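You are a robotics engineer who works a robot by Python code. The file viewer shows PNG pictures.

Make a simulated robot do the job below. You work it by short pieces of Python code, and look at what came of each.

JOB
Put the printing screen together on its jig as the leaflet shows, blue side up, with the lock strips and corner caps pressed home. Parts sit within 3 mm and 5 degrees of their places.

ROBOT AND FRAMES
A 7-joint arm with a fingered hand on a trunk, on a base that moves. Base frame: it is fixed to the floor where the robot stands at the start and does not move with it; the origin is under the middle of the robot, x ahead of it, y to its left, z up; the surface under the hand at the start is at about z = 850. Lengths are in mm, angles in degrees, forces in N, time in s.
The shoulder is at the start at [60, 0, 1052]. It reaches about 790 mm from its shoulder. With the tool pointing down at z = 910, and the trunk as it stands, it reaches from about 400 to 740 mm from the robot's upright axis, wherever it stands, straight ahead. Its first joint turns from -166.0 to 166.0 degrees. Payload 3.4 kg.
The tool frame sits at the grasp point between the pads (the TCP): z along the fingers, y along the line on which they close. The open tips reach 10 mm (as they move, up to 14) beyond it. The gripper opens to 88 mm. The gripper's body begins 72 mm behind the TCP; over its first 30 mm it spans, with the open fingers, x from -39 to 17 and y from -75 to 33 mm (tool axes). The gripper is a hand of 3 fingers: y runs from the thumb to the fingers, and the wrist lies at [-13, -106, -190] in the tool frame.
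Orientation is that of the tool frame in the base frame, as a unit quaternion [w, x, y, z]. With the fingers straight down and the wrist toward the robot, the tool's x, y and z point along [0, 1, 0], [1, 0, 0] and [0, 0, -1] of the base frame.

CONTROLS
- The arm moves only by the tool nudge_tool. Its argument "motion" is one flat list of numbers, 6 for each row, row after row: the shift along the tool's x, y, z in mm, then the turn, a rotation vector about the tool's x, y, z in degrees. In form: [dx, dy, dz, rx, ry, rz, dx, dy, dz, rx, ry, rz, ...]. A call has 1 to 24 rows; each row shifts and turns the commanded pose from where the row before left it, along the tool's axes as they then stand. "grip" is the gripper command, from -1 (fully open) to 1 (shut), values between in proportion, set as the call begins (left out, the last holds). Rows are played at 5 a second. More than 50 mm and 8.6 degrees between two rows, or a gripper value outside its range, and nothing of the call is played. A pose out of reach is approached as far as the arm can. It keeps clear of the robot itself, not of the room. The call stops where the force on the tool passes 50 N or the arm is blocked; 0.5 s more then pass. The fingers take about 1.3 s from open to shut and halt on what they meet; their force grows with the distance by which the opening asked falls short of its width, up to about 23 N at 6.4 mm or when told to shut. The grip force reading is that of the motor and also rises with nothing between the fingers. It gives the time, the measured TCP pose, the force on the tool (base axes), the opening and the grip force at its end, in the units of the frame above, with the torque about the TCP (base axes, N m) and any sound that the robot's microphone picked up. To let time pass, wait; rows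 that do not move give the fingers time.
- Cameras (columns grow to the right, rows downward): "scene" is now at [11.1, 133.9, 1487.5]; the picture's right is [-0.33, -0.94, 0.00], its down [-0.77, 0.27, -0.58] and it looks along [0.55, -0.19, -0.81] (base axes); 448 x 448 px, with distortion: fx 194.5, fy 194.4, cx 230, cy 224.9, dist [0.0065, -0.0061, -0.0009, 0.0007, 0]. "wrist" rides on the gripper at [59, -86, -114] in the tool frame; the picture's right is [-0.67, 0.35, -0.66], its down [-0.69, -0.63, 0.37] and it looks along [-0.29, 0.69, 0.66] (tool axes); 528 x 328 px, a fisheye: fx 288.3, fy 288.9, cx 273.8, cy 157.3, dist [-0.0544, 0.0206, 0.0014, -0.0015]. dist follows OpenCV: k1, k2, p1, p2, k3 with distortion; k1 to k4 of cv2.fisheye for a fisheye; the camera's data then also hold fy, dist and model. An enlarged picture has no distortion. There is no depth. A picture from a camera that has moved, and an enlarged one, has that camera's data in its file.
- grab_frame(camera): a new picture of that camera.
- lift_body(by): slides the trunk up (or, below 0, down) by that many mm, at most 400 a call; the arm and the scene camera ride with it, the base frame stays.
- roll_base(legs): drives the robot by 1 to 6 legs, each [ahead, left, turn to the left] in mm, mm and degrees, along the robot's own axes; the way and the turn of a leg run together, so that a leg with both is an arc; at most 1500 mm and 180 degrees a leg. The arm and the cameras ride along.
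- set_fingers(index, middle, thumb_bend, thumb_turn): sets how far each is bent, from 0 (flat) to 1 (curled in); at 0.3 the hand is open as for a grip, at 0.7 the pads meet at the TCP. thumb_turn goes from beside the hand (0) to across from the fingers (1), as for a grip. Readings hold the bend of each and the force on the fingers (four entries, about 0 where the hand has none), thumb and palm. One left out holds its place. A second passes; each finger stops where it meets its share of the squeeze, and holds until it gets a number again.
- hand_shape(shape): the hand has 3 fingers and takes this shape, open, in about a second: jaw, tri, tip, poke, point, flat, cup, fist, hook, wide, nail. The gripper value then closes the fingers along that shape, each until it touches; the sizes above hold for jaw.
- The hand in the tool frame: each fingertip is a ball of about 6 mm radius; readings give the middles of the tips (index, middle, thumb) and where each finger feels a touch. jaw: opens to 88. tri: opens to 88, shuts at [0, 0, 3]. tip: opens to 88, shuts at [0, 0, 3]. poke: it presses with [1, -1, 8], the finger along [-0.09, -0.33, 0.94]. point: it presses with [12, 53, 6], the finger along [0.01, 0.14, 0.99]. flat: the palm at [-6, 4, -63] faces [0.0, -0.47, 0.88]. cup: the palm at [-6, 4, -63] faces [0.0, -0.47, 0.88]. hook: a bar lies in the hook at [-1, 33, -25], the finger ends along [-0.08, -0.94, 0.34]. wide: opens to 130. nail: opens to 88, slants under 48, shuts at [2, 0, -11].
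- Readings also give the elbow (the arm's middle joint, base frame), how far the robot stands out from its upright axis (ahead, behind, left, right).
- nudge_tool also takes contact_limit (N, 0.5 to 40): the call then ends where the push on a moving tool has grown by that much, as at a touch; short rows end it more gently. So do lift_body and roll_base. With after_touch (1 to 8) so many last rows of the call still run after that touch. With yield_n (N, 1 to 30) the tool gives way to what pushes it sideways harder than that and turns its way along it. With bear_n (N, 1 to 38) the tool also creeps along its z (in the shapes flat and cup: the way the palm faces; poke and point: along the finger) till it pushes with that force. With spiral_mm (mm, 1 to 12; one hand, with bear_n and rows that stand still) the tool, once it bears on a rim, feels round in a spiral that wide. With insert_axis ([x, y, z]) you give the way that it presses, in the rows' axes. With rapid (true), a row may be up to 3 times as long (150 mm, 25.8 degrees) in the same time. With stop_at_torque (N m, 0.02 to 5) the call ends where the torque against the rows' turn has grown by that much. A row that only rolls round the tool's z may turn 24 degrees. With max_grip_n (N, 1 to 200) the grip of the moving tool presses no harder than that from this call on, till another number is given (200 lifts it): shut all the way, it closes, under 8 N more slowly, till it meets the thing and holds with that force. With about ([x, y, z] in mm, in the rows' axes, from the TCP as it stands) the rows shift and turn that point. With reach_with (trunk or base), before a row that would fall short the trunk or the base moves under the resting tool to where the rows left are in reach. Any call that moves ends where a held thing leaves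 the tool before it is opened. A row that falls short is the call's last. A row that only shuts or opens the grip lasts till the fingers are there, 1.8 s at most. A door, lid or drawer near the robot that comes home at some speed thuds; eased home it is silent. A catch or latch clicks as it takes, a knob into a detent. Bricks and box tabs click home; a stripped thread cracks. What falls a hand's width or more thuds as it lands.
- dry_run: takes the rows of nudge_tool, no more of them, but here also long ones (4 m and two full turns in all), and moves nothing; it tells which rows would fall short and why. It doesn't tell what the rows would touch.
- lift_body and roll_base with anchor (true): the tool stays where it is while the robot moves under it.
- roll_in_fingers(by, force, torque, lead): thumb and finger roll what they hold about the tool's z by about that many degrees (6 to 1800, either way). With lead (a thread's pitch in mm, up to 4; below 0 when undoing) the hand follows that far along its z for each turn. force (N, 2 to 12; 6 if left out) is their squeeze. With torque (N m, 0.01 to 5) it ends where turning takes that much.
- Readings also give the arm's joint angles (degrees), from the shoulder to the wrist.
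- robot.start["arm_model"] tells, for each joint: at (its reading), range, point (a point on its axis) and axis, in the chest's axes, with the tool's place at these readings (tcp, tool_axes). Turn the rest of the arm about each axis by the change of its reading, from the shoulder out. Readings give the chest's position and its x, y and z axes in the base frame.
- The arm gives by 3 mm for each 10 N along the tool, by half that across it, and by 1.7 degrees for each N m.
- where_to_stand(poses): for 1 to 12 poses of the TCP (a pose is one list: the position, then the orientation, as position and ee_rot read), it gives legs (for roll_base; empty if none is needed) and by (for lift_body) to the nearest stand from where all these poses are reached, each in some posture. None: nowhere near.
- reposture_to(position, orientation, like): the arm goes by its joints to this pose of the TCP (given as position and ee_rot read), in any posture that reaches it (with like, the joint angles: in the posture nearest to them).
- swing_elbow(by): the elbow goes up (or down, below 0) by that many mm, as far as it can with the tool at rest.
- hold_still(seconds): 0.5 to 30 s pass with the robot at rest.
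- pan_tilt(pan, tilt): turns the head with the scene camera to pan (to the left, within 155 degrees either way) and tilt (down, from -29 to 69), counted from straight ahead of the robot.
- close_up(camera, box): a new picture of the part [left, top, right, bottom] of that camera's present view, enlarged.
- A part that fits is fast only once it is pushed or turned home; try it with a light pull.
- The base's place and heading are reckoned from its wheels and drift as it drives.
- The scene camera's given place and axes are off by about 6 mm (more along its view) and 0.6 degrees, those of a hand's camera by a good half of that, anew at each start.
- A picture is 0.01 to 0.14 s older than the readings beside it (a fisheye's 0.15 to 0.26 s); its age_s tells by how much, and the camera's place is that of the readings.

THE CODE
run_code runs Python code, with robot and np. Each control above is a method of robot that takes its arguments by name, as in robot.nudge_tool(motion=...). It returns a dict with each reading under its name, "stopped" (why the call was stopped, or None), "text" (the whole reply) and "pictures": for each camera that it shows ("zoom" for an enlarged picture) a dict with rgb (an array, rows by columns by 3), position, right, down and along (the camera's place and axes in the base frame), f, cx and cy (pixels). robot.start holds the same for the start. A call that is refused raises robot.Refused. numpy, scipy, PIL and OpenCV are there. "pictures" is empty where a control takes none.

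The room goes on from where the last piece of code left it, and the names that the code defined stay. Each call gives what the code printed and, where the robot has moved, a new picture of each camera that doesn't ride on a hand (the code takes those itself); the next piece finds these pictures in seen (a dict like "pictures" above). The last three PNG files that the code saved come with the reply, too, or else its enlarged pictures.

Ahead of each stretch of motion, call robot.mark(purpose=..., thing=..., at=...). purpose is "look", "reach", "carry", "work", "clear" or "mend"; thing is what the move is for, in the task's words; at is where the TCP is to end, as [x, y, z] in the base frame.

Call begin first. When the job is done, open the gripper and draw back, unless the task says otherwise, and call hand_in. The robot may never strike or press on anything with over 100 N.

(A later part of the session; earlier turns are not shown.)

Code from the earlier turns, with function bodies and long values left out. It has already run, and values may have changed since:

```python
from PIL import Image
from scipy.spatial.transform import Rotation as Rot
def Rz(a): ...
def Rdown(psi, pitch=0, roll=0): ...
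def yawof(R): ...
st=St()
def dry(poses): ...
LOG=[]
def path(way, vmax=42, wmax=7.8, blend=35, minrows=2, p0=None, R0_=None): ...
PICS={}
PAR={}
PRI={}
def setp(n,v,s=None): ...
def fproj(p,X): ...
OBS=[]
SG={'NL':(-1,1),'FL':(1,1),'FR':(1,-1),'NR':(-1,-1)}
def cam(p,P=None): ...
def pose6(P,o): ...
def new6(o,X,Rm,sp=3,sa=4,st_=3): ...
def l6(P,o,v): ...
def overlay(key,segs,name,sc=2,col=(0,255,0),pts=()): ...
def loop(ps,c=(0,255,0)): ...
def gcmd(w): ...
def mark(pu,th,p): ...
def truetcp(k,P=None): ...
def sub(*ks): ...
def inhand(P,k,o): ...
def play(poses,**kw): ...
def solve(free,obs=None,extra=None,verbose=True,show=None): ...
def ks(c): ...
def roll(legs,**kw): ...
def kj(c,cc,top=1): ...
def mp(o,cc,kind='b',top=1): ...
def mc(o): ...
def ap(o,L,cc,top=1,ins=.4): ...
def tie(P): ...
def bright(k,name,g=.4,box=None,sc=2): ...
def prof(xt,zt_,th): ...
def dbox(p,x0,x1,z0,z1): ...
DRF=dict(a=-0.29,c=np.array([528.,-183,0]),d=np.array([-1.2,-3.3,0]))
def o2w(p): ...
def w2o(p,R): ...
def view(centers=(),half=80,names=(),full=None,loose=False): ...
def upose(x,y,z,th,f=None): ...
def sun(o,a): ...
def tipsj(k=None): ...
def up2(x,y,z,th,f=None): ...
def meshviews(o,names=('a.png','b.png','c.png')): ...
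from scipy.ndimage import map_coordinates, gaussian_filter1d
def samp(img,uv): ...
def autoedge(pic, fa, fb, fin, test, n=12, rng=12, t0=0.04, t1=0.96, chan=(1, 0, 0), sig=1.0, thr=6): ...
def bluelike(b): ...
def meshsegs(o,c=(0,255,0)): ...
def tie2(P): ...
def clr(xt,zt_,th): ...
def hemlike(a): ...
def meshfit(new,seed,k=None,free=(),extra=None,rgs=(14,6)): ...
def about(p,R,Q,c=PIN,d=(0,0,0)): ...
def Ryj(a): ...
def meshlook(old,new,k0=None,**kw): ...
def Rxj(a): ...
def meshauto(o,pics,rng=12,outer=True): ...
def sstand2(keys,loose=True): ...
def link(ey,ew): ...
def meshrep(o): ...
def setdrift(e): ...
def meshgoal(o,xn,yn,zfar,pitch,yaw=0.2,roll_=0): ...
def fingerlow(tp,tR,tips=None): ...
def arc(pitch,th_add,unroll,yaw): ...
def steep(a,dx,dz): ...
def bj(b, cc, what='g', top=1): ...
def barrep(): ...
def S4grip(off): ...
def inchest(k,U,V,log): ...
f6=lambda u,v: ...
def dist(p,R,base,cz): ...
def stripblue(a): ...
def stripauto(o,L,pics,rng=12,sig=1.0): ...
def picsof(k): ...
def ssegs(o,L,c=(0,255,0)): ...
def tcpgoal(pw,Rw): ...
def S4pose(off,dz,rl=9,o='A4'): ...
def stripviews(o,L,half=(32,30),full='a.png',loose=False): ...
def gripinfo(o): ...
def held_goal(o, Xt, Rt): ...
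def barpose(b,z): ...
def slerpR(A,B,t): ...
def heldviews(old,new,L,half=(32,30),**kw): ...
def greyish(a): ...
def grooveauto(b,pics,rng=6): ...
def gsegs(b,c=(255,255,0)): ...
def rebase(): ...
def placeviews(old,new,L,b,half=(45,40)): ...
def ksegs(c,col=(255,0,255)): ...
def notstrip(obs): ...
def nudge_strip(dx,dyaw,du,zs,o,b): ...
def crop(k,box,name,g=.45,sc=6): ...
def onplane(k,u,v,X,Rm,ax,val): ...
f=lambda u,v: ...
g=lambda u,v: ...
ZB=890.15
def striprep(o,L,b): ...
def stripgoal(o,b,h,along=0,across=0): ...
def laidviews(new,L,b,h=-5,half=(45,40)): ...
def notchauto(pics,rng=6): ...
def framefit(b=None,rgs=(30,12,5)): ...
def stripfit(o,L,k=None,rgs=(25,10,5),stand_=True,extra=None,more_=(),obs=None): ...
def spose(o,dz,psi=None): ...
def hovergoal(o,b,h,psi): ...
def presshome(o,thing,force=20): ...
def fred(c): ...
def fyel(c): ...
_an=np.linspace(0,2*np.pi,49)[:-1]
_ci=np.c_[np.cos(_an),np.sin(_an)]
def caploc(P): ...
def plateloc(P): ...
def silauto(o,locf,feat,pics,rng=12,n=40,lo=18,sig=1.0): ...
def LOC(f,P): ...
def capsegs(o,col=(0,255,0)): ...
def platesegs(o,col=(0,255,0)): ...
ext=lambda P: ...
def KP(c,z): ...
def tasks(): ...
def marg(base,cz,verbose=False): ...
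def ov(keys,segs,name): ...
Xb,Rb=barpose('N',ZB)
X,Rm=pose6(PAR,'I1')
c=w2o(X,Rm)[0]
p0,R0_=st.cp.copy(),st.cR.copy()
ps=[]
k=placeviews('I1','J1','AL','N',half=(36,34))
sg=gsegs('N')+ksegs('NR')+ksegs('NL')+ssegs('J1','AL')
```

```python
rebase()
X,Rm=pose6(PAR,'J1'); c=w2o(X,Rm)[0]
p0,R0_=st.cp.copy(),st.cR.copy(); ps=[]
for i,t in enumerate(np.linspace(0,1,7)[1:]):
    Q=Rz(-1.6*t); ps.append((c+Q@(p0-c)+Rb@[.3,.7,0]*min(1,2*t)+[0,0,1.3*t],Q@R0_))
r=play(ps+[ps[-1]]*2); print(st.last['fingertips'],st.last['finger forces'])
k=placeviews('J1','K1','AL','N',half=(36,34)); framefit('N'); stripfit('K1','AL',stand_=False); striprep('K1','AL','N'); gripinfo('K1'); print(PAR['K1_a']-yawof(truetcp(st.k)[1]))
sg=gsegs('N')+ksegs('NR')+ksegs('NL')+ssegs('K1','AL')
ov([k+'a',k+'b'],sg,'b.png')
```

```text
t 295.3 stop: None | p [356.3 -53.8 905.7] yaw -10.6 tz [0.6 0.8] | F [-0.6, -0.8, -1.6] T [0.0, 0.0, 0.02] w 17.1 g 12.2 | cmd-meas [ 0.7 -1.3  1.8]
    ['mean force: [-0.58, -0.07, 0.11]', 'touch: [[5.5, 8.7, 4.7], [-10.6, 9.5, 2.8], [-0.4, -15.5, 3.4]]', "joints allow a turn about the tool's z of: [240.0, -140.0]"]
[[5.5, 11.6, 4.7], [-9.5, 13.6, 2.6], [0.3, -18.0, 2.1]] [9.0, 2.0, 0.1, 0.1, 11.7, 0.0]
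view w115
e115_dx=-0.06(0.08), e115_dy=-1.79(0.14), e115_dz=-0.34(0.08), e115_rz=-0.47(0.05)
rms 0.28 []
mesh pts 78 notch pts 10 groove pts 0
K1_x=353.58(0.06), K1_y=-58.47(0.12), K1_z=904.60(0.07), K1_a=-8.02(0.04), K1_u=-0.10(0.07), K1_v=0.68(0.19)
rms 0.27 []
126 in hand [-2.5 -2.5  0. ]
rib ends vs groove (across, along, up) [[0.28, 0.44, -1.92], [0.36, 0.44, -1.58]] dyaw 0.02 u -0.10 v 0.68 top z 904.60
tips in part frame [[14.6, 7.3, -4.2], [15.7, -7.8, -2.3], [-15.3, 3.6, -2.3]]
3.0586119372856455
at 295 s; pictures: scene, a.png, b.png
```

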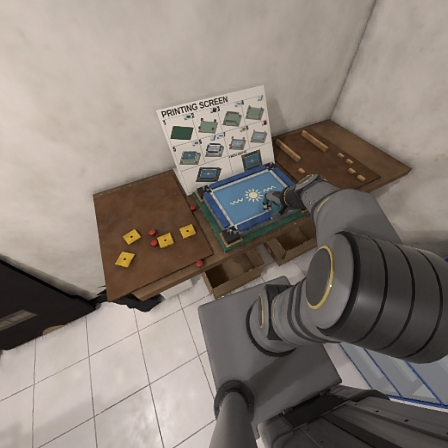

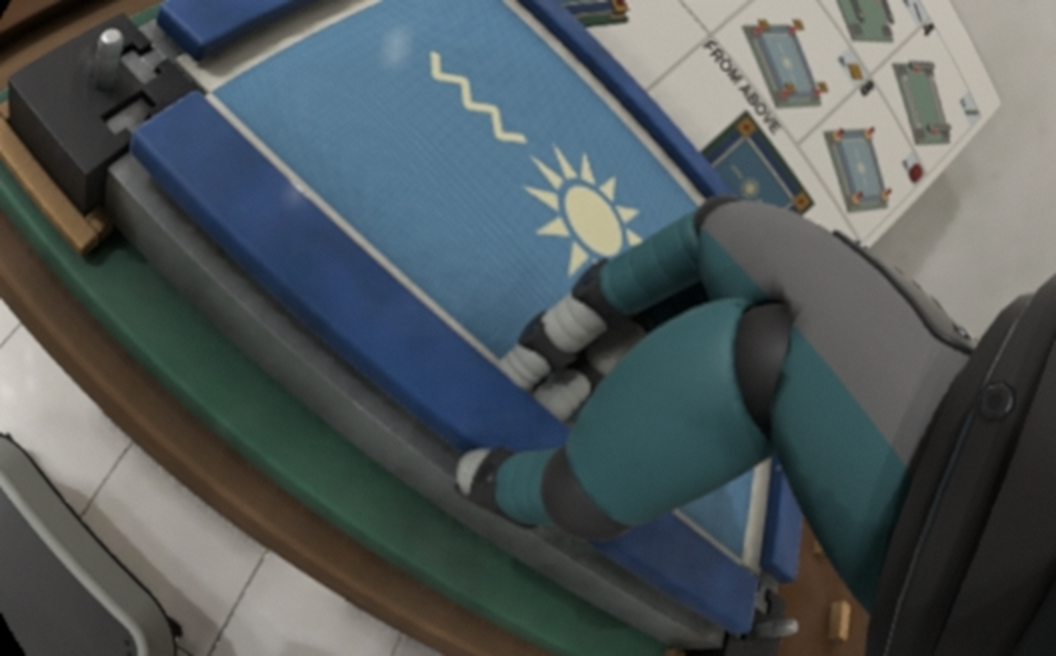

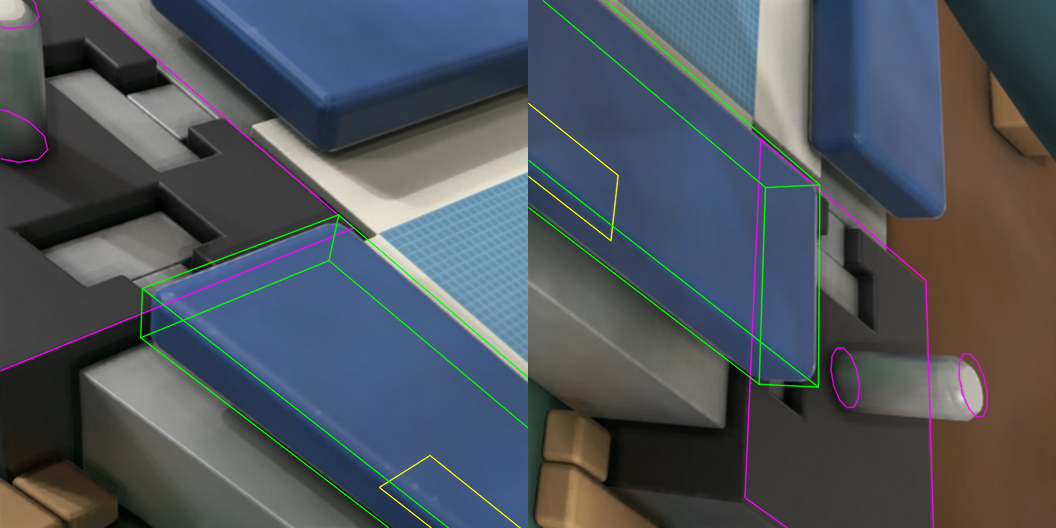

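```python
rebase()
X,Rm=pose6(PAR,'K1'); c=w2o(X,Rm)[0]
p0,R0_=st.cp.copy(),st.cR.copy(); ps=[]
for t in (.35,.7,1):
    Q=Rz(2.0*t); ps.append((c+Q@(p0-c)+[0,0,-2.6*t],Q@R0_))
mark('carry','long lock strip',ps[-1][0])
r=play(ps,contact_limit=4); print(st.last['finger forces'])
k=placeviews('K1','L1','AL','N',half=(36,34)); framefit('N'); stripfit('L1','AL',stand_=False); o=striprep('L1','AL','N'); gripinfo('L1')
if o[:,2].max()<-2 and abs(o[:,0]).max()<1.2:
    r=presshome('L1','long lock strip'); print(r['finger forces'],r['touch'])
    k=laidviews('M1','AL','N',h=-6,half=(36,34))
```

```text
t 296.5 stop: None | p [357.4 -54.5 903.3] yaw -8.9 tz [0.7 0.8] | F [0.9, -0.7, 0.2] T [-0.03, -0.01, 0.02] w 16.8 g 12.2 | cmd-meas [ 0.2  0.1 -1.2]
    ['touch: [[4.5, 9.3, 3.4], [-9.9, 10.3, 2.8], [1.6, -15.2, 3.6]]', "joints allow a turn about the tool's z of: [240.0, -140.0]"]
[9.4, 1.5, 0.0, 0.1, 10.7, 0.0]
view w116
e116_dx=-0.55(0.08), e116_dy=-2.13(0.14), e116_dz=-0.44(0.08), e116_rz=-0.49(0.05)
rms 0.29 []
mesh pts 84 notch pts 11 groove pts 0
L1_x=353.86(0.06), L1_y=-58.40(0.12), L1_z=902.23(0.07), L1_a=-8.05(0.05), L1_u=0.15(0.07), L1_v=0.32(0.18)
rms 0.26 []
124 in hand [-2.3 -2.6  0.1]
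rib ends vs groove (across, along, up) [[0.71, 0.62, -3.85], [0.67, 0.62, -4.39]] dyaw -0.01 u 0.15 v 0.32 top z 902.23
tips in part frame [[16.1, 6.9, -3.2], [16.1, -7.6, -2.3], [-16.1, 3.7, -3.4]]
t 297.3 stop: None | p [357.5 -54.5 904.2] yaw -8.9 tz [0.8 0.8] | F [0.4, 0.0, 0.1] T [0.02, 0.01, -0.04] w 19.6 g 0.0 | cmd-meas [ 0.5 -0.1 -0.3]
    ["joints allow a turn about the tool's z of: [240.0, -140.0]"]
t 298.5 stop: None | p [358.3 -54.6 922.5] yaw -8.9 tz [0.7 0.8] | F [-0.3, -0.1, 0.1] T [0.02, -0.01, 0.03] w 31.9 g 0.0 | cmd-meas [ 0.  -0.3 -1.3]
    ["joints allow a turn about the tool's z of: [240.0, -140.0]"]
t 300.3 stop: None | p [358.3 -54.6 922.3] yaw -8.9 tz [0.7 0.8] | F [-0.6, 0.0, 0.2] T [-0.03, 0.02, -0.02] w 0.1 g 11.7 | cmd-meas [ 0.  -0.3 -1.1]
    ['mean force: [0.26, 0.12, 0.0]', "joints allow a turn about the tool's z of: [240.0, -140.0]"]
t 301.3 stop: None | p [358.4 -53.7 914.9] yaw -8.9 tz [0.8 0.8] | F [0.3, -0.3, 0.3] T [0.04, -0.02, -0.01] w 0.1 g 12.2 | cmd-meas [-0.1 -1.2 -0.7]
    ["joints allow a turn about the tool's z of: [240.0, -140.0]"]
t 302.7 stop: None | p [358.1 -55.1 911.4] yaw -9.2 tz [1.1 0.6] | F [0.3, 1.3, 18.0] T [0.07, -0.07, -0.01] w 0.1 g 12.3 | cmd-meas [0.2 0.2 2.8]
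    ['mean force: [0.68, 0.8, 15.66]', 'touch: [[1.9, 3.1, 5.6], -, -]', "joints allow a turn about the tool's z of: [240.0, -140.0]", 'heard: snap']
[24.1, 0.0, 0.0, 0.0, 0.1, 0.0] [[1.9, 3.1, 5.6], None, None]
view w117
e117_dx=-0.15(0.08), e117_dy=-1.80(0.14), e117_dz=-0.72(0.08), e117_rz=-0.44(0.05)
rms 0.31 []
mesh pts 95 notch pts 16 groove pts 0
M1_x=353.34(0.07), M1_y=-58.68(0.13), M1_z=900.51(0.08), M1_a=-8.22(0.05), M1_u=-0.10(0.08), M1_v=0.04(0.22)
rms 0.26 []
122 in hand [-2.4 -3.9 10. ]
rib ends vs groove (across, along, up) [[0.61, 0.2, -6.02], [-0.03, 0.2, -5.67]] dyaw -0.18 u -0.10 v 0.04 top z 900.51
at 303 s; pictures: scene, a.png, b.png
```

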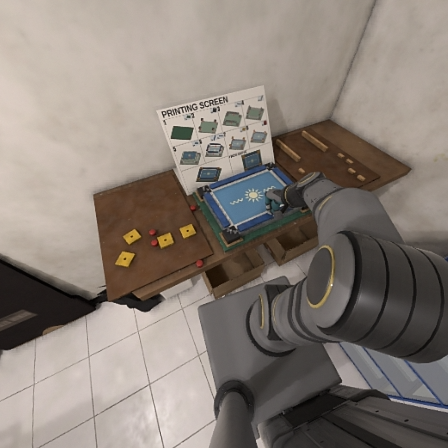

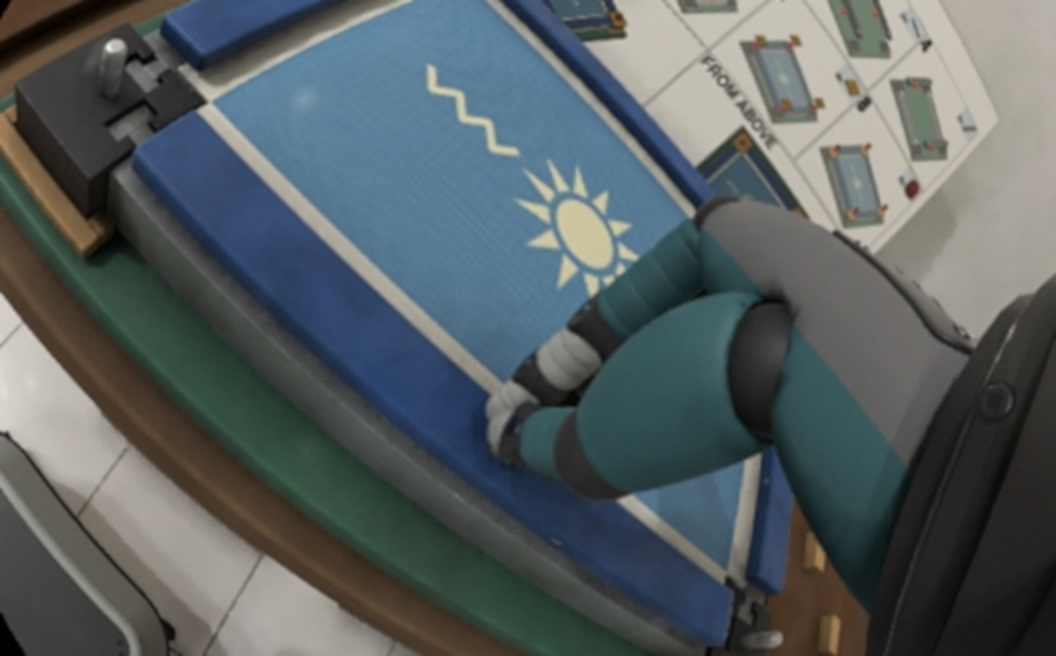

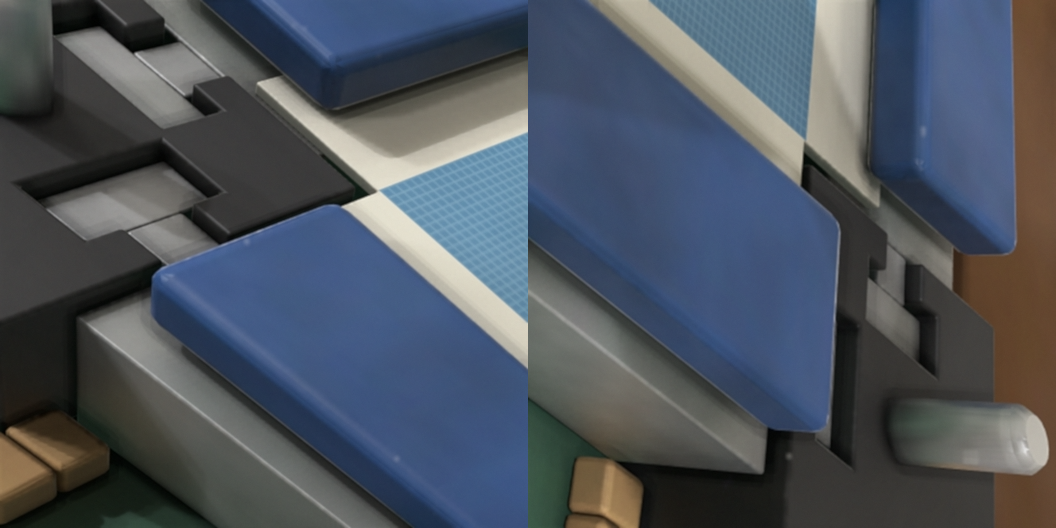

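```python
import collections
G=collections.defaultdict(list)
for r in LOG:
    if r.get('shape')=='jaw' and 'fingertips' in r:
        G[(int(round(r['gripper_width']/4)*4),int(r['grasp_force']>4)*int(round(r['grasp_force']/6)*6))].append(r['fingertips'])
for key in sorted(G): print(key,len(G[key]),np.mean(G[key],0).round(1).tolist())
print({k:round(v,2) for k,v in PAR.items() if k.startswith('w_') or k.startswith('s_')})
# tips drawn into a picture with open fingers
k='w105'; tp,tR=truetcp(k); tips=np.mean(G[(36,0)],0)
segs=[]
for f in tips:
    c=tp+tR@f; d=c-cam(PICS[k])['position']; d/=np.linalg.norm(d); a=np.cross(d,[0,0,1]); a/=np.linalg.norm(a); b=np.cross(d,a)
    segs+=loop([c+6*(a*x+b*y) for x,y in _ci[::3]],(255,0,0))
overlay(k+'c',segs,'a.png')
```

```text
(0, 0) 1 [[4.9, 5.1, 3.4], [-9.4, 4.2, 4.0], [0.2, -10.1, 2.0]]
(0, 12) 13 [[4.6, 0.3, 2.4], [-9.2, 2.2, 2.4], [-1.9, -2.1, 1.1]]
(16, 12) 18 [[5.0, 13.3, 4.0], [-9.4, 13.7, 2.8], [0.6, -17.9, 2.8]]
(20, 0) 2 [[4.6, 15.2, 4.4], [-9.5, 16.6, 3.8], [-0.2, -20.3, 3.4]]
(20, 12) 11 [[4.8, 14.5, 3.3], [-9.5, 15.3, 2.8], [0.3, -17.3, 2.1]]
(20, 24) 14 [[5.7, 16.1, 3.8], [-9.4, 16.6, 3.2], [0.7, -20.3, 2.0]]
(24, 0) 2 [[5.4, 18.5, 3.8], [-10.0, 17.8, 3.4], [-0.6, -19.4, 1.6]]
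(24, 12) 15 [[5.2, 16.8, 3.5], [-9.1, 18.1, 3.0], [0.2, -19.9, 2.1]]
(24, 24) 1 [[4.3, 15.8, 3.8], [-8.9, 16.5, 3.1], [0.3, -21.2, 2.3]]
(28, 0) 1 [[5.2, 22.0, 4.2], [-9.5, 21.5, 3.8], [0.0, -22.6, 3.1]]
(28, 18) 3 [[5.6, 18.7, 2.8], [-9.0, 20.4, 2.8], [0.5, -25.0, 3.4]]
(32, 0) 4 [[4.8, 21.7, 3.3], [-9.2, 21.8, 4.0], [-0.2, -23.2, 2.6]]
(32, 18) 1 [[5.2, 20.2, 2.8], [-9.4, 21.6, 2.6], [0.2, -24.3, 2.3]]
(36, 0) 9 [[5.0, 24.9, 3.5], [-9.8, 24.3, 3.3], [-0.3, -25.3, 2.4]]
(36, 18) 14 [[4.7, 23.3, 3.0], [-9.0, 23.4, 3.2], [-0.1, -27.9, 2.4]]
(40, 0) 22 [[5.0, 25.8, 3.6], [-9.4, 25.9, 3.1], [-0.1, -27.1, 2.6]]
(40, 18) 1 [[4.9, 24.0, 2.8], [-9.5, 24.4, 3.2], [-0.3, -27.8, 2.4]]
(44, 0) 2 [[5.1, 29.6, 3.0], [-9.0, 28.3, 2.7], [0.2, -28.4, 4.4]]
(56, 0) 4 [[4.9, 33.2, 2.8], [-8.8, 33.6, 3.3], [0.2, -34.7, 3.0]]
(60, 0) 9 [[5.1, 34.5, 4.2], [-9.1, 34.7, 3.5], [-0.0, -36.0, 2.6]]
(76, 0) 1 [[4.5, 43.0, 3.5], [-8.7, 43.6, 3.0], [-0.4, -43.5, 2.9]]
{'w_rx': 0.18, 'w_tx': 1.62, 's_rx': 0.16, 's_tx': 0.89, 'w_ry': -0.1, 'w_ty': 1.22, 's_ry': 0.8, 's_ty': 2.79, 'w_rz': 0.35, 'w_tz': 4.19, 's_rz': -0.44, 's_tz': 5.59}
at 303 s; pictures: a.png
```

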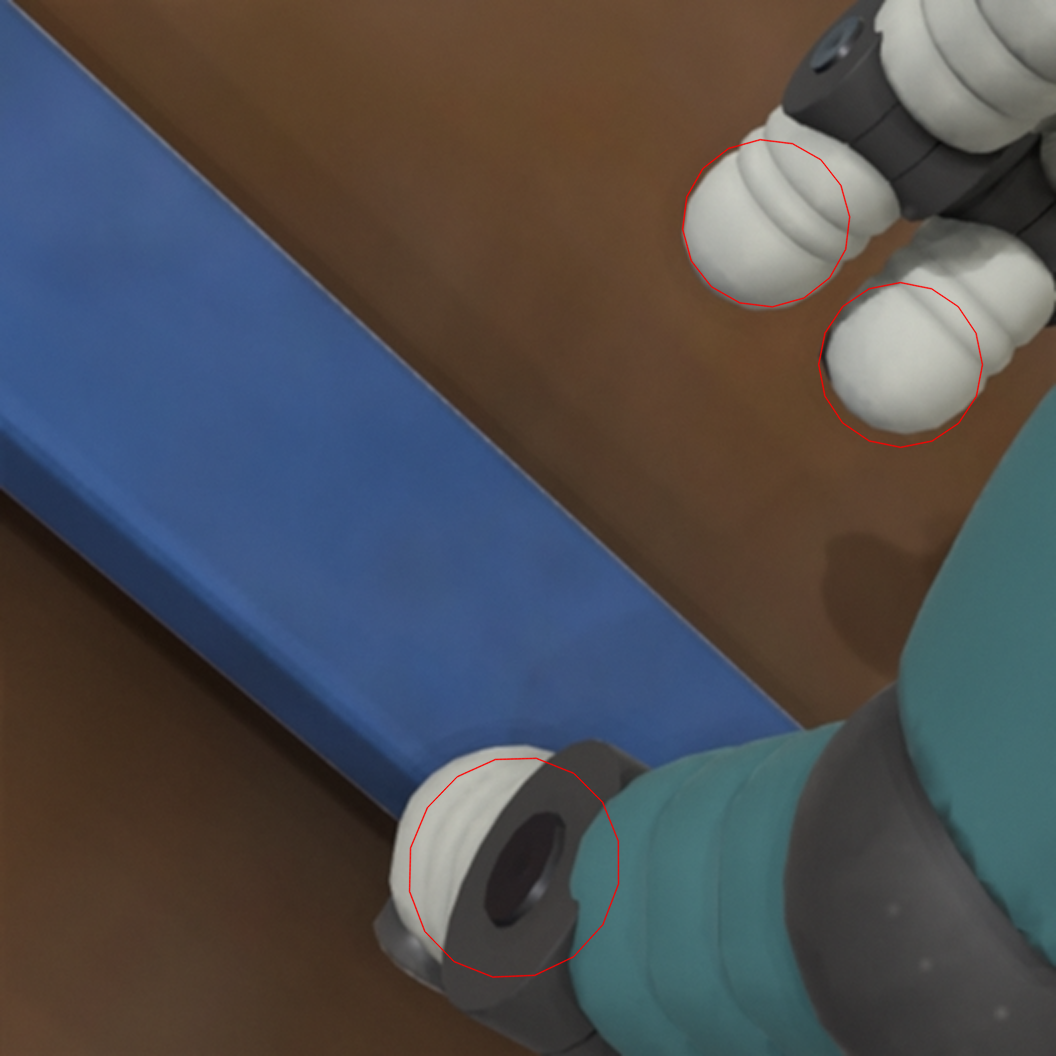

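```python
def partfit(o,kind,free='xyzauv',stand_=False,rgs=(30,12,5),others=(),k=None):
    k=k or st.k; lf,ft=(plateloc,fyel) if kind=='p' else (caploc,fred); M=[o+'_'+n for n in free]
    for rg in rgs:
        n=silauto(o,lf,ft,picsof(k),rg)
        m=[silauto(q,*((plateloc,fyel) if q[0]=='q' else (caploc,fred)),picsof(k),rg) for q in others]
        labs=['auto'+q for q in (o,)+tuple(others)]
        solve((st.S if stand_ else [])+M,[x for x in sub(k) if x[5] in labs],verbose=rg==rgs[-1],show=(st.S[:3] if stand_ else [])+M)
    print(n,m,'in hand',inhand(PAR,k,o)[0].round(1),'rel yaw %.1f'%((PAR[o+'_a']-yawof(truetcp(k)[1])+45)%90-45))
def pgoal(o,z,psi=None,gp=(-1,-1)):
    X=pose6(PAR,o)[0]; R=Rdown(PAR[o+'_a'] if psi is None else psi); return w2o(np.r_[X[:2],z]-R@[gp[0],gp[1],0],R)
def pin(o,sp=.7):
    for n in 'xyzauv': PRI[o+'_'+n]=(PAR[o+'_'+n],{'x':sp,'y':sp,'z':.2,'a':.3}.get(n,.01))
rebase(); st.cp[2]-=6
pg,Rg=pgoal('q1',890)
mark('clear','long lock strip',st.cp+[0,0,24])
play([(st.cp+[0,0,10],st.cR),(st.cp+[0,0,26],st.cR)])
ps=path([(st.cp+[0,0,18],st.cR),(np.r_[pg[:2],942],Rg),(pg,Rg)],blend=25); t=dry(ps); print(t)
if 'every row' in t:
    mark('reach','yellow plate',pg)
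    r=play(ps,grip=gcmd(60)); print(r['joint angles'])
    pin('q1'); k=view([pose6(PAR,'q1')[0],pose6(PAR,'q2')[0]],half=[62,62]); partfit('q1','p','xyza',True,others=('q2','c2','c3')); gripinfo('q1')
    overlay(k,sum([platesegs('q'+i) for i in '1234']+[capsegs('c'+i) for i in '1234'],[]),'a.png'); ov([k+'a',k+'b'],platesegs('q1')+platesegs('q2'),'b.png')
```

```text
t 303.6 stop: None | p [357.8 -56.2 930.4] yaw -9.1 tz [0.6 0.8] | F [-0.2, -0.3, 0.4] T [0.02, -0.02, -0.04] w 0.1 g 12.5 | cmd-meas [0.8 1.1 0.2]
    ["joints allow a turn about the tool's z of: [230.0, -140.0]"]
every row is in reach
fingertips at the last pose, as now bent (base frame): [[483.0, 200.0, 886.0], [481.0, 189.0, 887.0], [477.0, 197.0, 887.0]]
t 306.9 stop: None | p [481.8 196.4 888.7] yaw -7.3 tz [-0.6  0.3] | F [-0.2, -0.2, 0.3] T [0.02, 0.0, 0.01] w 56.1 g 0.0 | cmd-meas [1.5 0.6 1.3]
    ["joints allow a turn about the tool's z of: [20.0, -10.0]"]
[44.9, -13.1, 68.1, 132.9, 6.0, 16.9, 13.1]
view w118
e118_dx=1.27(0.09), e118_dy=-1.97(0.05), e118_dz=0.06(0.14), q1_x=482.79(0.12), q1_y=193.40(0.09), q1_z=866.59(0.16), q1_a=-8.18(0.15)
rms 0.6 [('w118', 'autoc2', [-6.0, 0.0]), ('w118', 'autoc3', [-4.3, 0.0]), ('w118b', 'autoc2', [2.7, 0.0])]
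54 [72, 51, 48] in hand [-1.2  0.2 21.6] rel yaw -0.2
tips in part frame [[35.5, 5.5, 17.9], [34.7, -8.3, 17.2], [-35.6, 0.5, 20.2]]
at 307 s; pictures: scene, a.png, b.png
```

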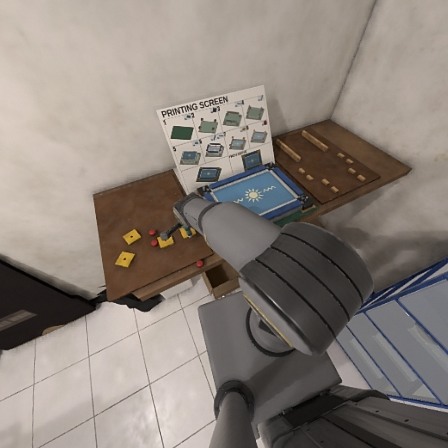

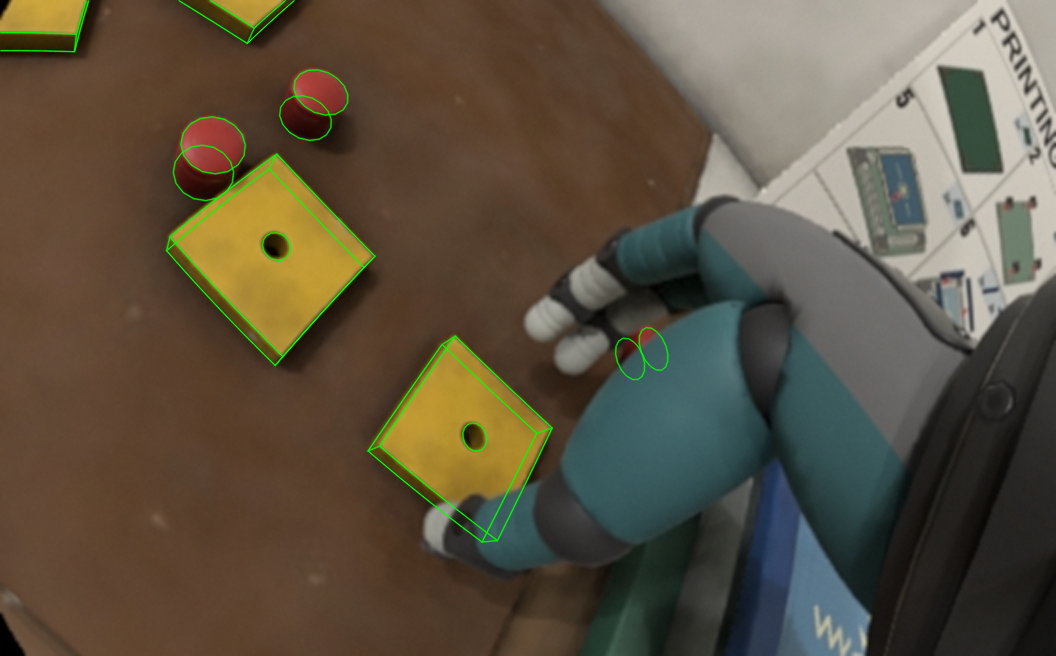

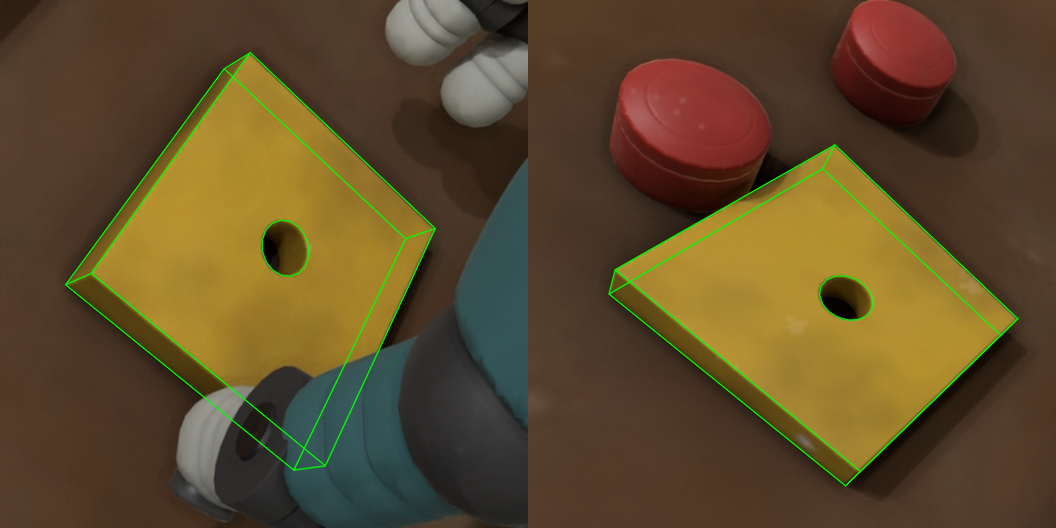

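```python
def pickplate(o,new,gp=(-1,-0.5),psi=None):
    rebase()
    p1,Rg=pgoal(o,872,psi,gp); p2,_=pgoal(o,866,psi,gp); print(p1-st.cp)
    ps=path([(p1,Rg)],vmax=12)+[(p1+(p2-p1)*t,Rg) for t in (.25,.5,.75,1)]
    t=dry(ps)
    if 'every row' not in t: print(t); return
    mark('reach','yellow plate',p1-[0,0,3])
    r=play(ps,contact_limit=2.5); print(r['finger forces'],r['touch'],r['fingertips'])
    r=play([(st.cp,st.cR)],grip=1,max_grip_n=9); print(r['fingertips'],r['finger forces'])
    X,Rm=pose6(PAR,o); new6(new,X,Rm,sp=3,sa=3,st_=3)
    k=view([X],half=[62],full='a.png'); partfit(new,'p'); gripinfo(new); ov([k+'a'],platesegs(new),'b.png')
pickplate('q1','r1')
```

```text
[  0.6  -0.2 -16.2]
t 309.0 stop: stopped in row 7: the force on the tool changed by as much as was asked; the commanded pose now lies on the row's line, as far along as the tool got | p [482.9 197.5 869. ] yaw -7.4 tz [ 0.1 -0.1] | F [-0.4, 0.1, 1.0] T [-0.01, -0.03, 0.04] w 56.1 g 0.0 | cmd-meas [-0.3 -0.2 -0.7]
    ['touch: [-, [-7.4, 34.6, 9.8], -]', "joints allow a turn about the tool's z of: [190.0, -10.0]", "stopped in row 7: the force on the tool changed by as much as was asked; the commanded pose now lies on the row's line, as far along as the tool got"]
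[0.1, 1.1, 0.0, 0.1, 0.1, 0.0] [None, [-7.4, 34.6, 9.8], None] [[4.3, 35.6, 3.5], [-9.0, 33.9, 2.7], [-0.5, -35.5, 1.7]]
t 310.4 stop: None | p [482.8 197.2 869.3] yaw -7.4 tz [0. 0.] | F [0.3, 0.1, 0.3] T [0.0, 0.01, 0.02] w 40.1 g 8.7 | cmd-meas [-0.2  0.1 -1. ]
    ['mean force: [0.23, 0.08, 1.03]', 'touch: [[5.0, 20.4, 3.3], [-9.2, 20.7, 3.5], [0.1, -22.7, 2.8]]', "joints allow a turn about the tool's z of: [190.0, -10.0]"]
[[4.2, 25.8, 3.3], [-9.0, 26.2, 2.8], [0.7, -26.7, 3.6]] [5.0, 2.2, 0.0, 0.0, 7.6, 0.0]
view w119
r1_x=486.41(0.22), r1_y=190.65(0.16), r1_z=857.72(0.42), r1_a=-4.95(0.19), r1_u=4.39(0.38), r1_v=-11.36(0.67)
rms 0.63 [('w119', 'autor1', [-3.9, 0.0])]
52 [] in hand [-3.3  3.6 11.2] rel yaw 2.9
tips in part frame [[23.6, 6.8, 2.8], [23.5, -6.4, 4.4], [-28.0, 6.3, 12.9]]
at 310 s; pictures: scene, a.png, b.png
```

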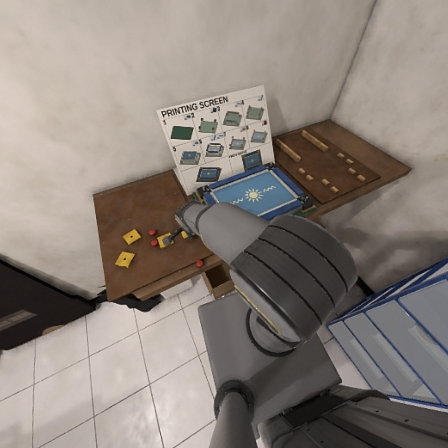

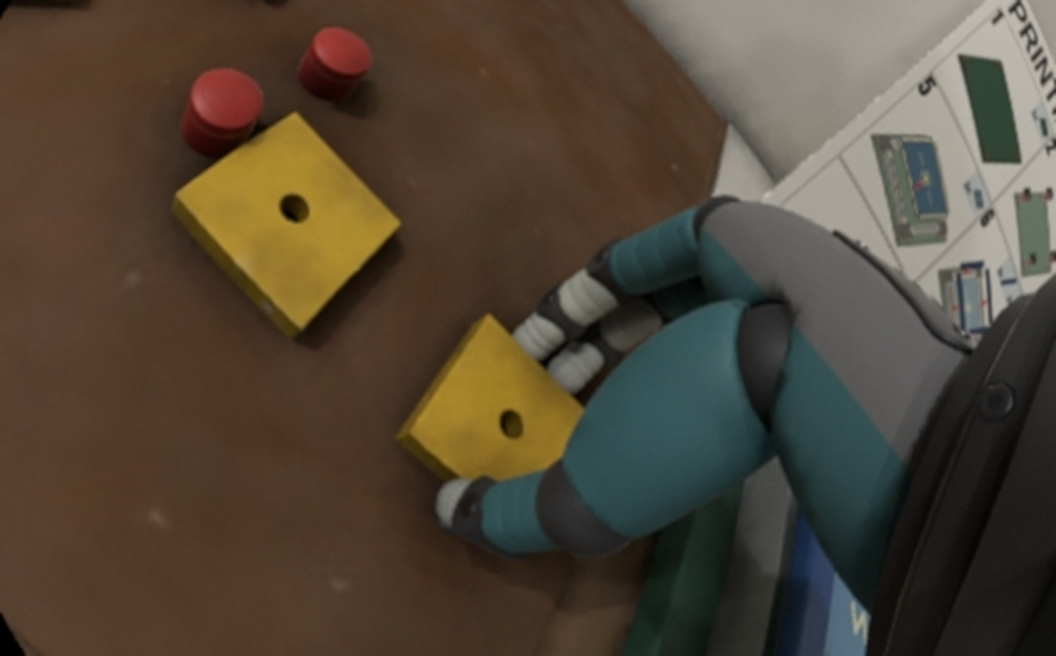

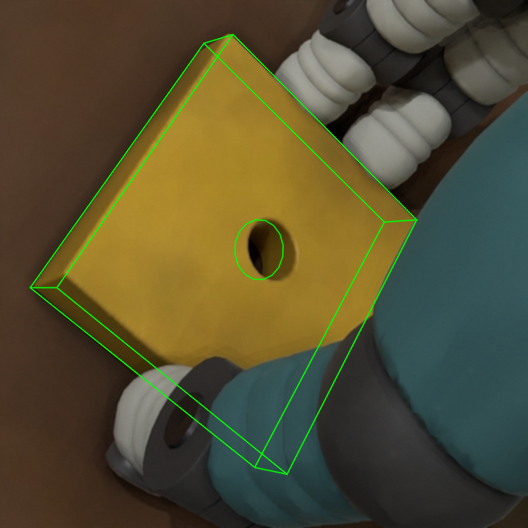

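```python
setp('HR',4.2,.4)
def teal(c): return c[1]>c[0]*1.25 and c[2]>c[0]*1.2 and c[1]>35 and abs(c[1]-c[2])<.25*c[1]
def edgeat(pic,img,fn,fnt,inward,rng,mode,lab,sig=1.0,feat=None,lo=18,rej=None):
    # fn: 3D point; fnt: a point a little further along the edge; inward: 3D point on the bright/own side
    c=cam(PICS[pic]); H,W=img.shape[:2]; q=fproj(c,np.array([fn(PAR),fnt(PAR),inward])); d=q[1]-q[0]; d/=np.linalg.norm(d)
    nn=np.array([-d[1],d[0]]); nn*=np.sign(nn@(q[2]-q[0])); q=q[0]
    if not(8<q[0]<W-8 and 8<q[1]<H-8): return 0
    s=np.arange(-rng-5,rng+5.01,.25); col=samp(img,q+s[:,None,None]*nn+np.arange(-2,3)[None,:,None]*d).mean(1); f=(feat or fyel)(col)
    g=f if mode=='sil' else np.log(col[:,:2].sum(1)+10); gr=gaussian_filter1d(g,3,order=1)*4
    def ok(j):
        if mode=='sil': return f[j+14]>lo and f[j-14]<lo*.6 and not teal(col[j-14]) and not(rej and rej(col[j-14]))
        return f[j+14]>lo and f[j-14]>lo*.5 and g[j+14]-g[j-14]>.15
    cand=[j for j in range(20,len(s)-20) if gr[j]>=gr[j-1] and gr[j]>gr[j+1] and ok(j)]
    if not cand: return 0
    j=max(cand,key=lambda j:gr[j]/(1+(s[j]/rng)**2))
    ci,co=col[j+13],col[j-13]; al=((col[j-13:j+14]-co)@(ci-co))/((ci-co)@(ci-co)); kx=np.where((al[:-1]<.5)&(al[1:]>=.5))[0]
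    if len(kx)==0: return 0
    kx=kx[np.argmin(abs(kx-13))]; u=q+(s[j-13+kx]+.25*(.5-al[kx])/(al[kx+1]-al[kx]))*nn
    OBS.append((pic,fn,u[0],u[1],sig,lab,nn)); return 1
def plateauto(o,pics,rng=12,hole=True):
    cnt=[0,0,0]
    for pic in pics:
        OBS[:]=[x for x in OBS if not(x[0]==pic and x[5]=='auto'+o)]
        p=PICS[pic]
        if p.get('dist') is not None: continue
        img=np.asarray(p['rgb']).astype(float); X,Rm=pose6(PAR,o); c=cam(p)
        if (X-c['position'])@c['along']<30: continue
        cl=Rm.T@(c['position']-X)
        for ax in(0,1):
            for s in(1,-1):
                vis=s*cl[ax]>PAR['pa']/2; wide=vis and (s*cl[ax]-PAR['pa']/2)/cl[2]>.15
                def pt(t,top,ax=ax,s=s,ins=0.):
                    def f(P):
                        v=np.zeros(3); v[ax]=s*(P['pa']/2-.15-ins); v[1-ax]=t*P['pa']/2; v[2]=-.15 if top else -P['pt']+.15; return l6(P,o,v)
                    return f
                for t in np.linspace(-.88,.88,9):
                    if not vis: cnt[0]+=edgeat(pic,img,pt(t,1),pt(t+.05,1),pt(t,1,ins=2)(PAR),rng,'sil','auto'+o)
                    elif wide:
                        cnt[0]+=edgeat(pic,img,pt(t,0),pt(t+.05,0),pt(t,1)(PAR),min(rng,12),'sil','auto'+o,sig=1.5,rej=lambda c:c.min()>90)
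                        cnt[1]+=edgeat(pic,img,pt(t,1),pt(t+.05,1),pt(t,1,ins=2)(PAR),min(rng,12),'lum','auto'+o,sig=1.3)
        if hole:
            for a in _an[::3]:
                h=lambda a,e=0:(lambda P:l6(P,o,[(P['HR']+e)*np.cos(a),(P['HR']+e)*np.sin(a),0]))
                cnt[2]+=edgeat(pic,img,h(a),h(a+.05),h(a,1)(PAR),min(rng,14),'lum','auto'+o)
    return cnt
def platefit(o,free='xyzauv',stand_=False,rgs=(25,10,5),k=None,hole=True,more_=(),extra=None):
    k=k or st.k; M=[o+'_'+n for n in free]+list(more_)
    for rg in rgs:
        n=plateauto(o,picsof(k),rg,hole)
        solve((st.S if stand_ else [])+M,[x for x in sub(k) if x[5]=='auto'+o],extra=extra,verbose=rg==rgs[-1],show=(st.S[:3] if stand_ else [])+M)
    if 'tp' in PICS[k]: print(n,'in hand',inhand(PAR,k,o)[0].round(1),'rel yaw %.1f'%((PAR[o+'_a']-yawof(truetcp(k)[1])+45)%90-45))
# calibrate plate size on the flat plates of the view before
ext=lambda P:[(P['q%s_z'%i]-P['pt']-P['zt'])/.1 for i in '12']
for rg in (8,5):
    print(plateauto('q1',picsof('w118'),rg),plateauto('q2',picsof('w118'),rg),plateauto('q1',['w99j'],rg),plateauto('q2',['w99h','s271b'],rg))
    solve(['e118_d'+a for a in 'xyz']+['e118_r'+a for a in 'xyz']+['pa','pt','HR']+['q%s_%s'%(i,a) for i in '12' for a in 'xyza'],[x for x in sub('w118','w99','s271b') if x[5] in('autoq1','autoq2')],extra=ext,verbose=rg==5)
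X,Rm=pose6(PAR,'q1'); new6('r1',X,Rm,sp=3,sa=3,st_=2); platefit('r1'); gripinfo('r1'); ov([st.k+'a'],platesegs('r1'),'b.png')
```

```text
[28, 14, 12] [27, 9, 12] [27, 9, 12] [61, 27, 31]
[28, 14, 12] [27, 9, 12] [27, 9, 12] [60, 27, 31]
e118_dx=1.54(0.12), e118_dy=-2.03(0.09), e118_dz=-0.06(0.19), pa=43.95(0.05), pt=7.58(0.05), HR=4.05(0.03), q1_x=483.00(0.05), q1_y=193.35(0.09), q1_z=866.22(0.08), q1_a=-8.06(0.10), q2_x=493.94(0.04), q2_y=270.38(0.08), q2_z=866.25(0.06), q2_a=-8.11(0.11)
rms 0.3 [('w99j', 'autoq2', [-2.7, 0.0])]
r1_x=481.94(0.21), r1_y=193.85(0.16), r1_z=866.54(0.33), r1_a=-8.35(0.18), r1_u=0.25(0.35), r1_v=-0.42(0.31)
rms 0.58 [('w119a', 'autor1', [-4.2, 0.0]), ('w119a', 'autor1', [-2.8, 0.0])]
[22, 13, 13] in hand [-0.7 -1.2  2.4] rel yaw -0.5
tips in part frame [[27.0, 5.2, -1.1], [27.5, -8.0, -0.6], [-25.5, 1.2, -1.1]]
at 310 s; pictures: b.png
```

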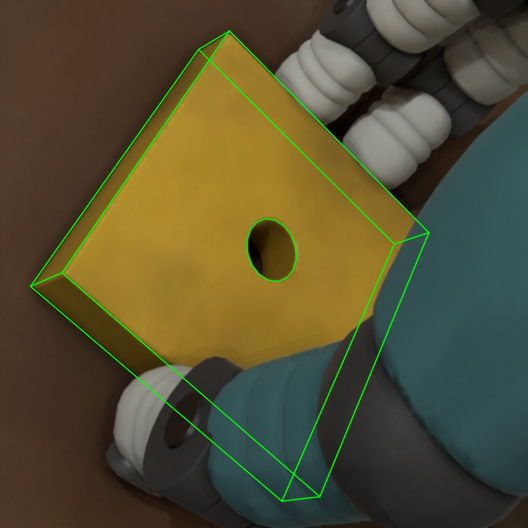

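```python
print([(n[:-2],round(PAR[n],1),round(PAR[n[:-2]+'_z'],1)) for n in PAR if n.endswith('_x') and n[:-2]+'_z' in PAR and n[-3]=='4' and 560<PAR[n]<580 and n[0].isupper()])
setp('SR_',2.65,.5)
def studtop(c): return lambda a:(lambda P:ks(c)(P)+P['SR_']*np.array([np.cos(a),np.sin(a),0]))
cands={}
for kk,p in PICS.items():
    m=re.match(r'w(\d+)[a-z]$',kk) if 're' in globals() else __import__('re').match(r'w(\d+)[a-z]$',kk)
    if not m or not(84<=int(m.group(1))<=117) or int(m.group(1)) in (90,91,97,98,105,106): continue
    c_=cam(p)
    for c in SG:
        X=ks(c)(PAR); z=(X-c_['position'])@c_['along']
        if z<30: continue
        u=fproj(c_,X)[0]
        if 35<u[0]<493 and 35<u[1]<493: cands.setdefault(c,[]).append((kk,round(p['f']/z,1)))
print(cands)
def tile(lst,name):
    ims=[]
    for kk,c in lst:
        sg=loop([studtop(c)(a)(PAR) for a in _an[::3]],(255,0,0)); overlay(kk,sg,name,sc=2); im=Image.open(name).convert('RGB'); u=fproj(cam(PICS[kk]),ks(c)(PAR))[0]*2
        ims.append(np.asarray(im.crop((int(u[0]-130),int(u[1]-130),int(u[0]+130),int(u[1]+130)))))
    while len(ims)%4: ims.append(ims[0]*0)
    Image.fromarray(np.vstack([np.hstack(ims[i:i+4]) for i in range(0,len(ims),4)])).save(name)
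L_=[]
for c in ('FL','FR','NL','NR'):
    l=cands.get(c,[]); idx=np.linspace(0,len(l)-1,4).round().astype(int); L_+=[(l[i][0],c) for i in idx]
print(L_); tile(L_,'a.png')
```

```text
[]
{'FL': [('w84a', np.float64(5.9)), ('w85a', np.float64(5.9)), ('w86a', np.float64(5.9)), ('w88a', np.float64(7.2)), ('w88d', np.float64(7.3)), ('w89a', np.float64(7.7)), ('w99b', np.float64(7.7)), ('w100b', np.float64(7.6)), ('w101b', np.float64(7.8)), ('w102b', np.float64(7.8)), ('w103a', np.float64(7.0))], 'FR': [('w84b', np.float64(7.8)), ('w85b', np.float64(7.7)), ('w86b', np.float64(7.6)), ('w88b', np.float64(7.3)), ('w89b', np.float64(7.3))], 'NR': [('w92b', np.float64(7.4)), ('w93b', np.float64(7.6)), ('w94b', np.float64(7.8)), ('w95b', np.float64(7.7)), ('w108b', np.float64(7.9)), ('w108h', np.float64(10.2)), ('w109b', np.float64(8.5)), ('w110b', np.float64(7.4)), ('w111b', np.float64(7.9)), ('w112b', np.float64(8.4)), ('w113b', np.float64(8.5)), ('w114b', np.float64(8.2)), ('w115b', np.float64(7.8)), ('w116b', np.float64(8.0))], 'NL': [('w108g', np.float64(8.8))]}
[('w84a', 'FL'), ('w88a', 'FL'), ('w100b', 'FL'), ('w103a', 'FL'), ('w84b', 'FR'), ('w85b', 'FR'), ('w88b', 'FR'), ('w89b', 'FR'), ('w108g', 'NL'), ('w108g', 'NL'), ('w108g', 'NL'), ('w108g', 'NL'), ('w92b', 'NR'), ('w108b', 'NR'), ('w112b', 'NR'), ('w116b', 'NR')]
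at 310 s; pictures: a.png
```

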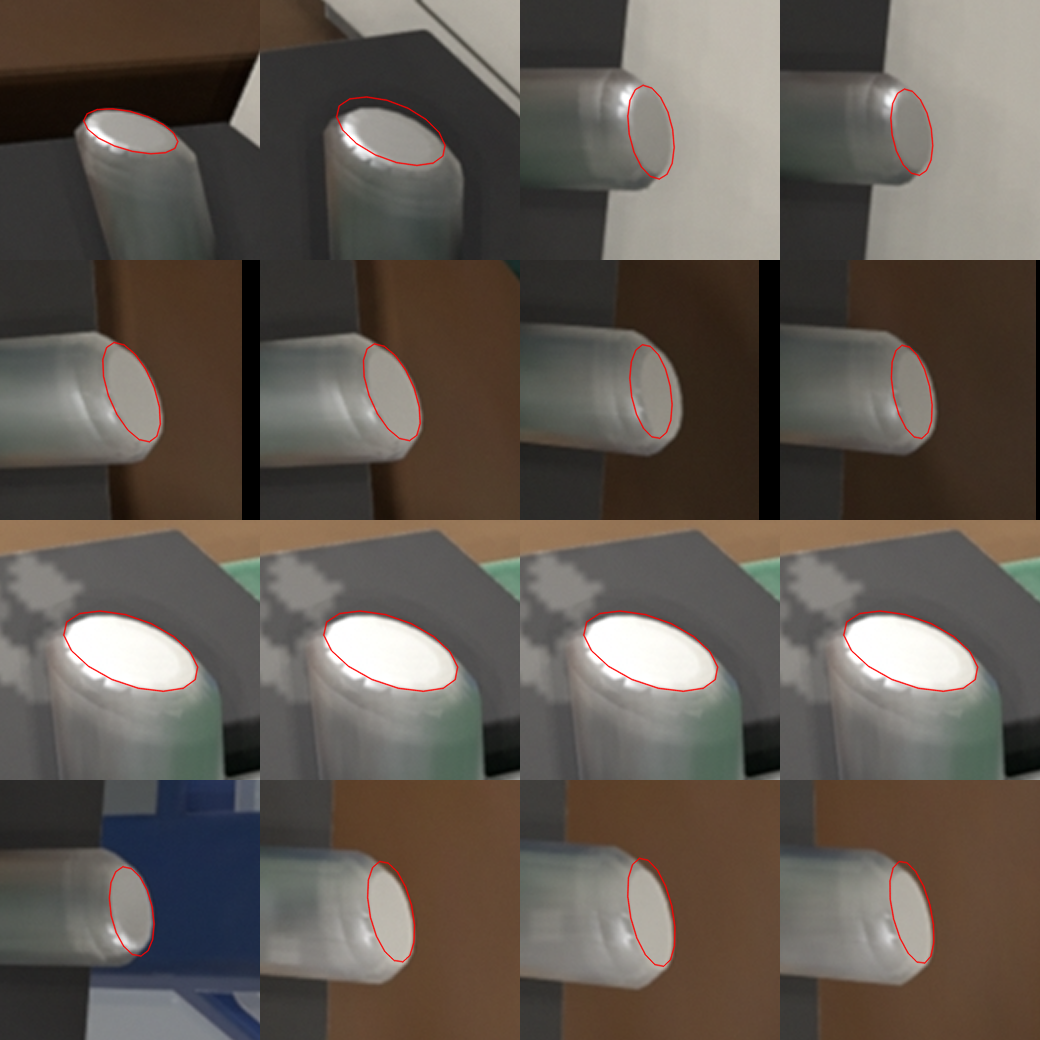

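```python
print([(n[:-2],round(PAR[n],1),round(PAR[n[:-2]+'_y'],1),round(PAR[n[:-2]+'_z'],1)) for n in PAR if n.endswith('_x') and n[:-2]+'_z' in PAR and 560<PAR[n]<580 and 890<PAR[n[:-2]+'_z']<903])
ZS=PAR['zj']+PAR['bh']+PAR['sh']; ZK=PAR['zj']+PAR['bh']; print(ZS,ZK)
def platehover(o,c,h,psi=-8):
    a,A=inhand(PAR,st.k,o); X=KP(c,ZS+PAR['pt']+h)
    best=min((Rz(PAR['k'+c+'_a']+90*i) for i in range(4)),key=lambda Q:np.linalg.norm(Rot.from_matrix(Rdown(psi).T@Q@A.T).as_rotvec()))
    return held_goal(o,X,best)
rebase()
for c in ('FL','FR','NL','NR'):
    for psi in (-8,-98,82):
        pg,Rg=platehover('r1',c,4,psi)
        way=[(np.r_[st.cp[:2],935],st.cR),(np.r_[pg[:2],945],Rg),(pg,Rg),(pg-[0,0,14],Rg)]
        print(c,psi,dist(pg,Rg,(-444,170,-15.6),983),dry(path(way,blend=20,vmax=80,wmax=20)).split('\n')[0][:200])
pg,Rg=platehover('r1','FL',4)
mark('carry','yellow plate',pg)
r=play([(st.cp+[0,0,4],st.cR),(st.cp+[0,0,12],st.cR),(st.cp+[0,0,20],st.cR)]); print(r['finger forces'])
def heldplate(old,new,**kw):
    a,A=inhand(PAR,st.k,old); tp,tR=o2w(st.p),Rz(DRF['a'])@st.R; new6(new,tp+tR@a,tR@A,sp=4,sa=3,st_=2); return view([pose6(PAR,new)[0]],half=[62],**kw)
k=heldplate('r1','s1'); platefit('s1'); gripinfo('s1'); ov([k+'a'],platesegs('s1'),'b.png')
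```

```text
[('h48', 571.4, -89.6, 900.7)]
909.7931259402355 892.3305164670442
FL -8 412 every row is in reach
FL -98 507 every row is in reach
FL 82 535 every row is in reach
FR -8 524 every row is in reach
FR -98 541 every row is in reach
FR 82 667 would fall short: row 7, 8, 9 (row 7: the arm is stretched; short by 42.0 mm and 9.0 degrees; no clear posture reaches the last pose from here; it does with the base 200.0 mm ahead and 0.0 to the left
NL -8 216 would fall short: row 5, 6 (row 5: joint 4 at its end (1 is at the shoulder); short by 19.0 mm and 0.0 degrees; the last pose is in reach with the trunk moved by -100.0 mm; with reach_with the robot l
NL -98 305 every row is in reach
NL 82 335 every row is in reach
NR -8 390 every row is in reach
NR -98 359 every row is in reach
NR 82 522 every row is in reach
t 311.6 stop: None | p [481.8 197.2 889.8] yaw -7.4 tz [0. 0.] | F [-0.2, -0.4, -0.7] T [-0.01, 0.01, -0.01] w 39.2 g 8.7 | cmd-meas [ 0.6  0.2 -0.9]
    ['touch: [[6.5, 20.8, 3.3], [-9.1, 21.6, 2.7], [0.8, -22.5, 2.0]]', "joints allow a turn about the tool's z of: [20.0, -10.0]"]
[5.6, 2.7, 0.0, 0.0, 8.4, 0.0]
view w120
s1_x=481.69(0.21), s1_y=193.92(0.16), s1_z=887.62(0.34), s1_a=-7.62(0.18), s1_u=-0.26(0.33), s1_v=-0.55(0.31)
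rms 0.2 []
[19, 12, 13] in hand [-0.6 -1.3  1.9] rel yaw 0.2
tips in part frame [[26.5, 5.7, -1.7], [26.3, -8.2, -2.0], [-26.2, 0.8, -0.0]]
at 312 s; pictures: scene, b.png
```

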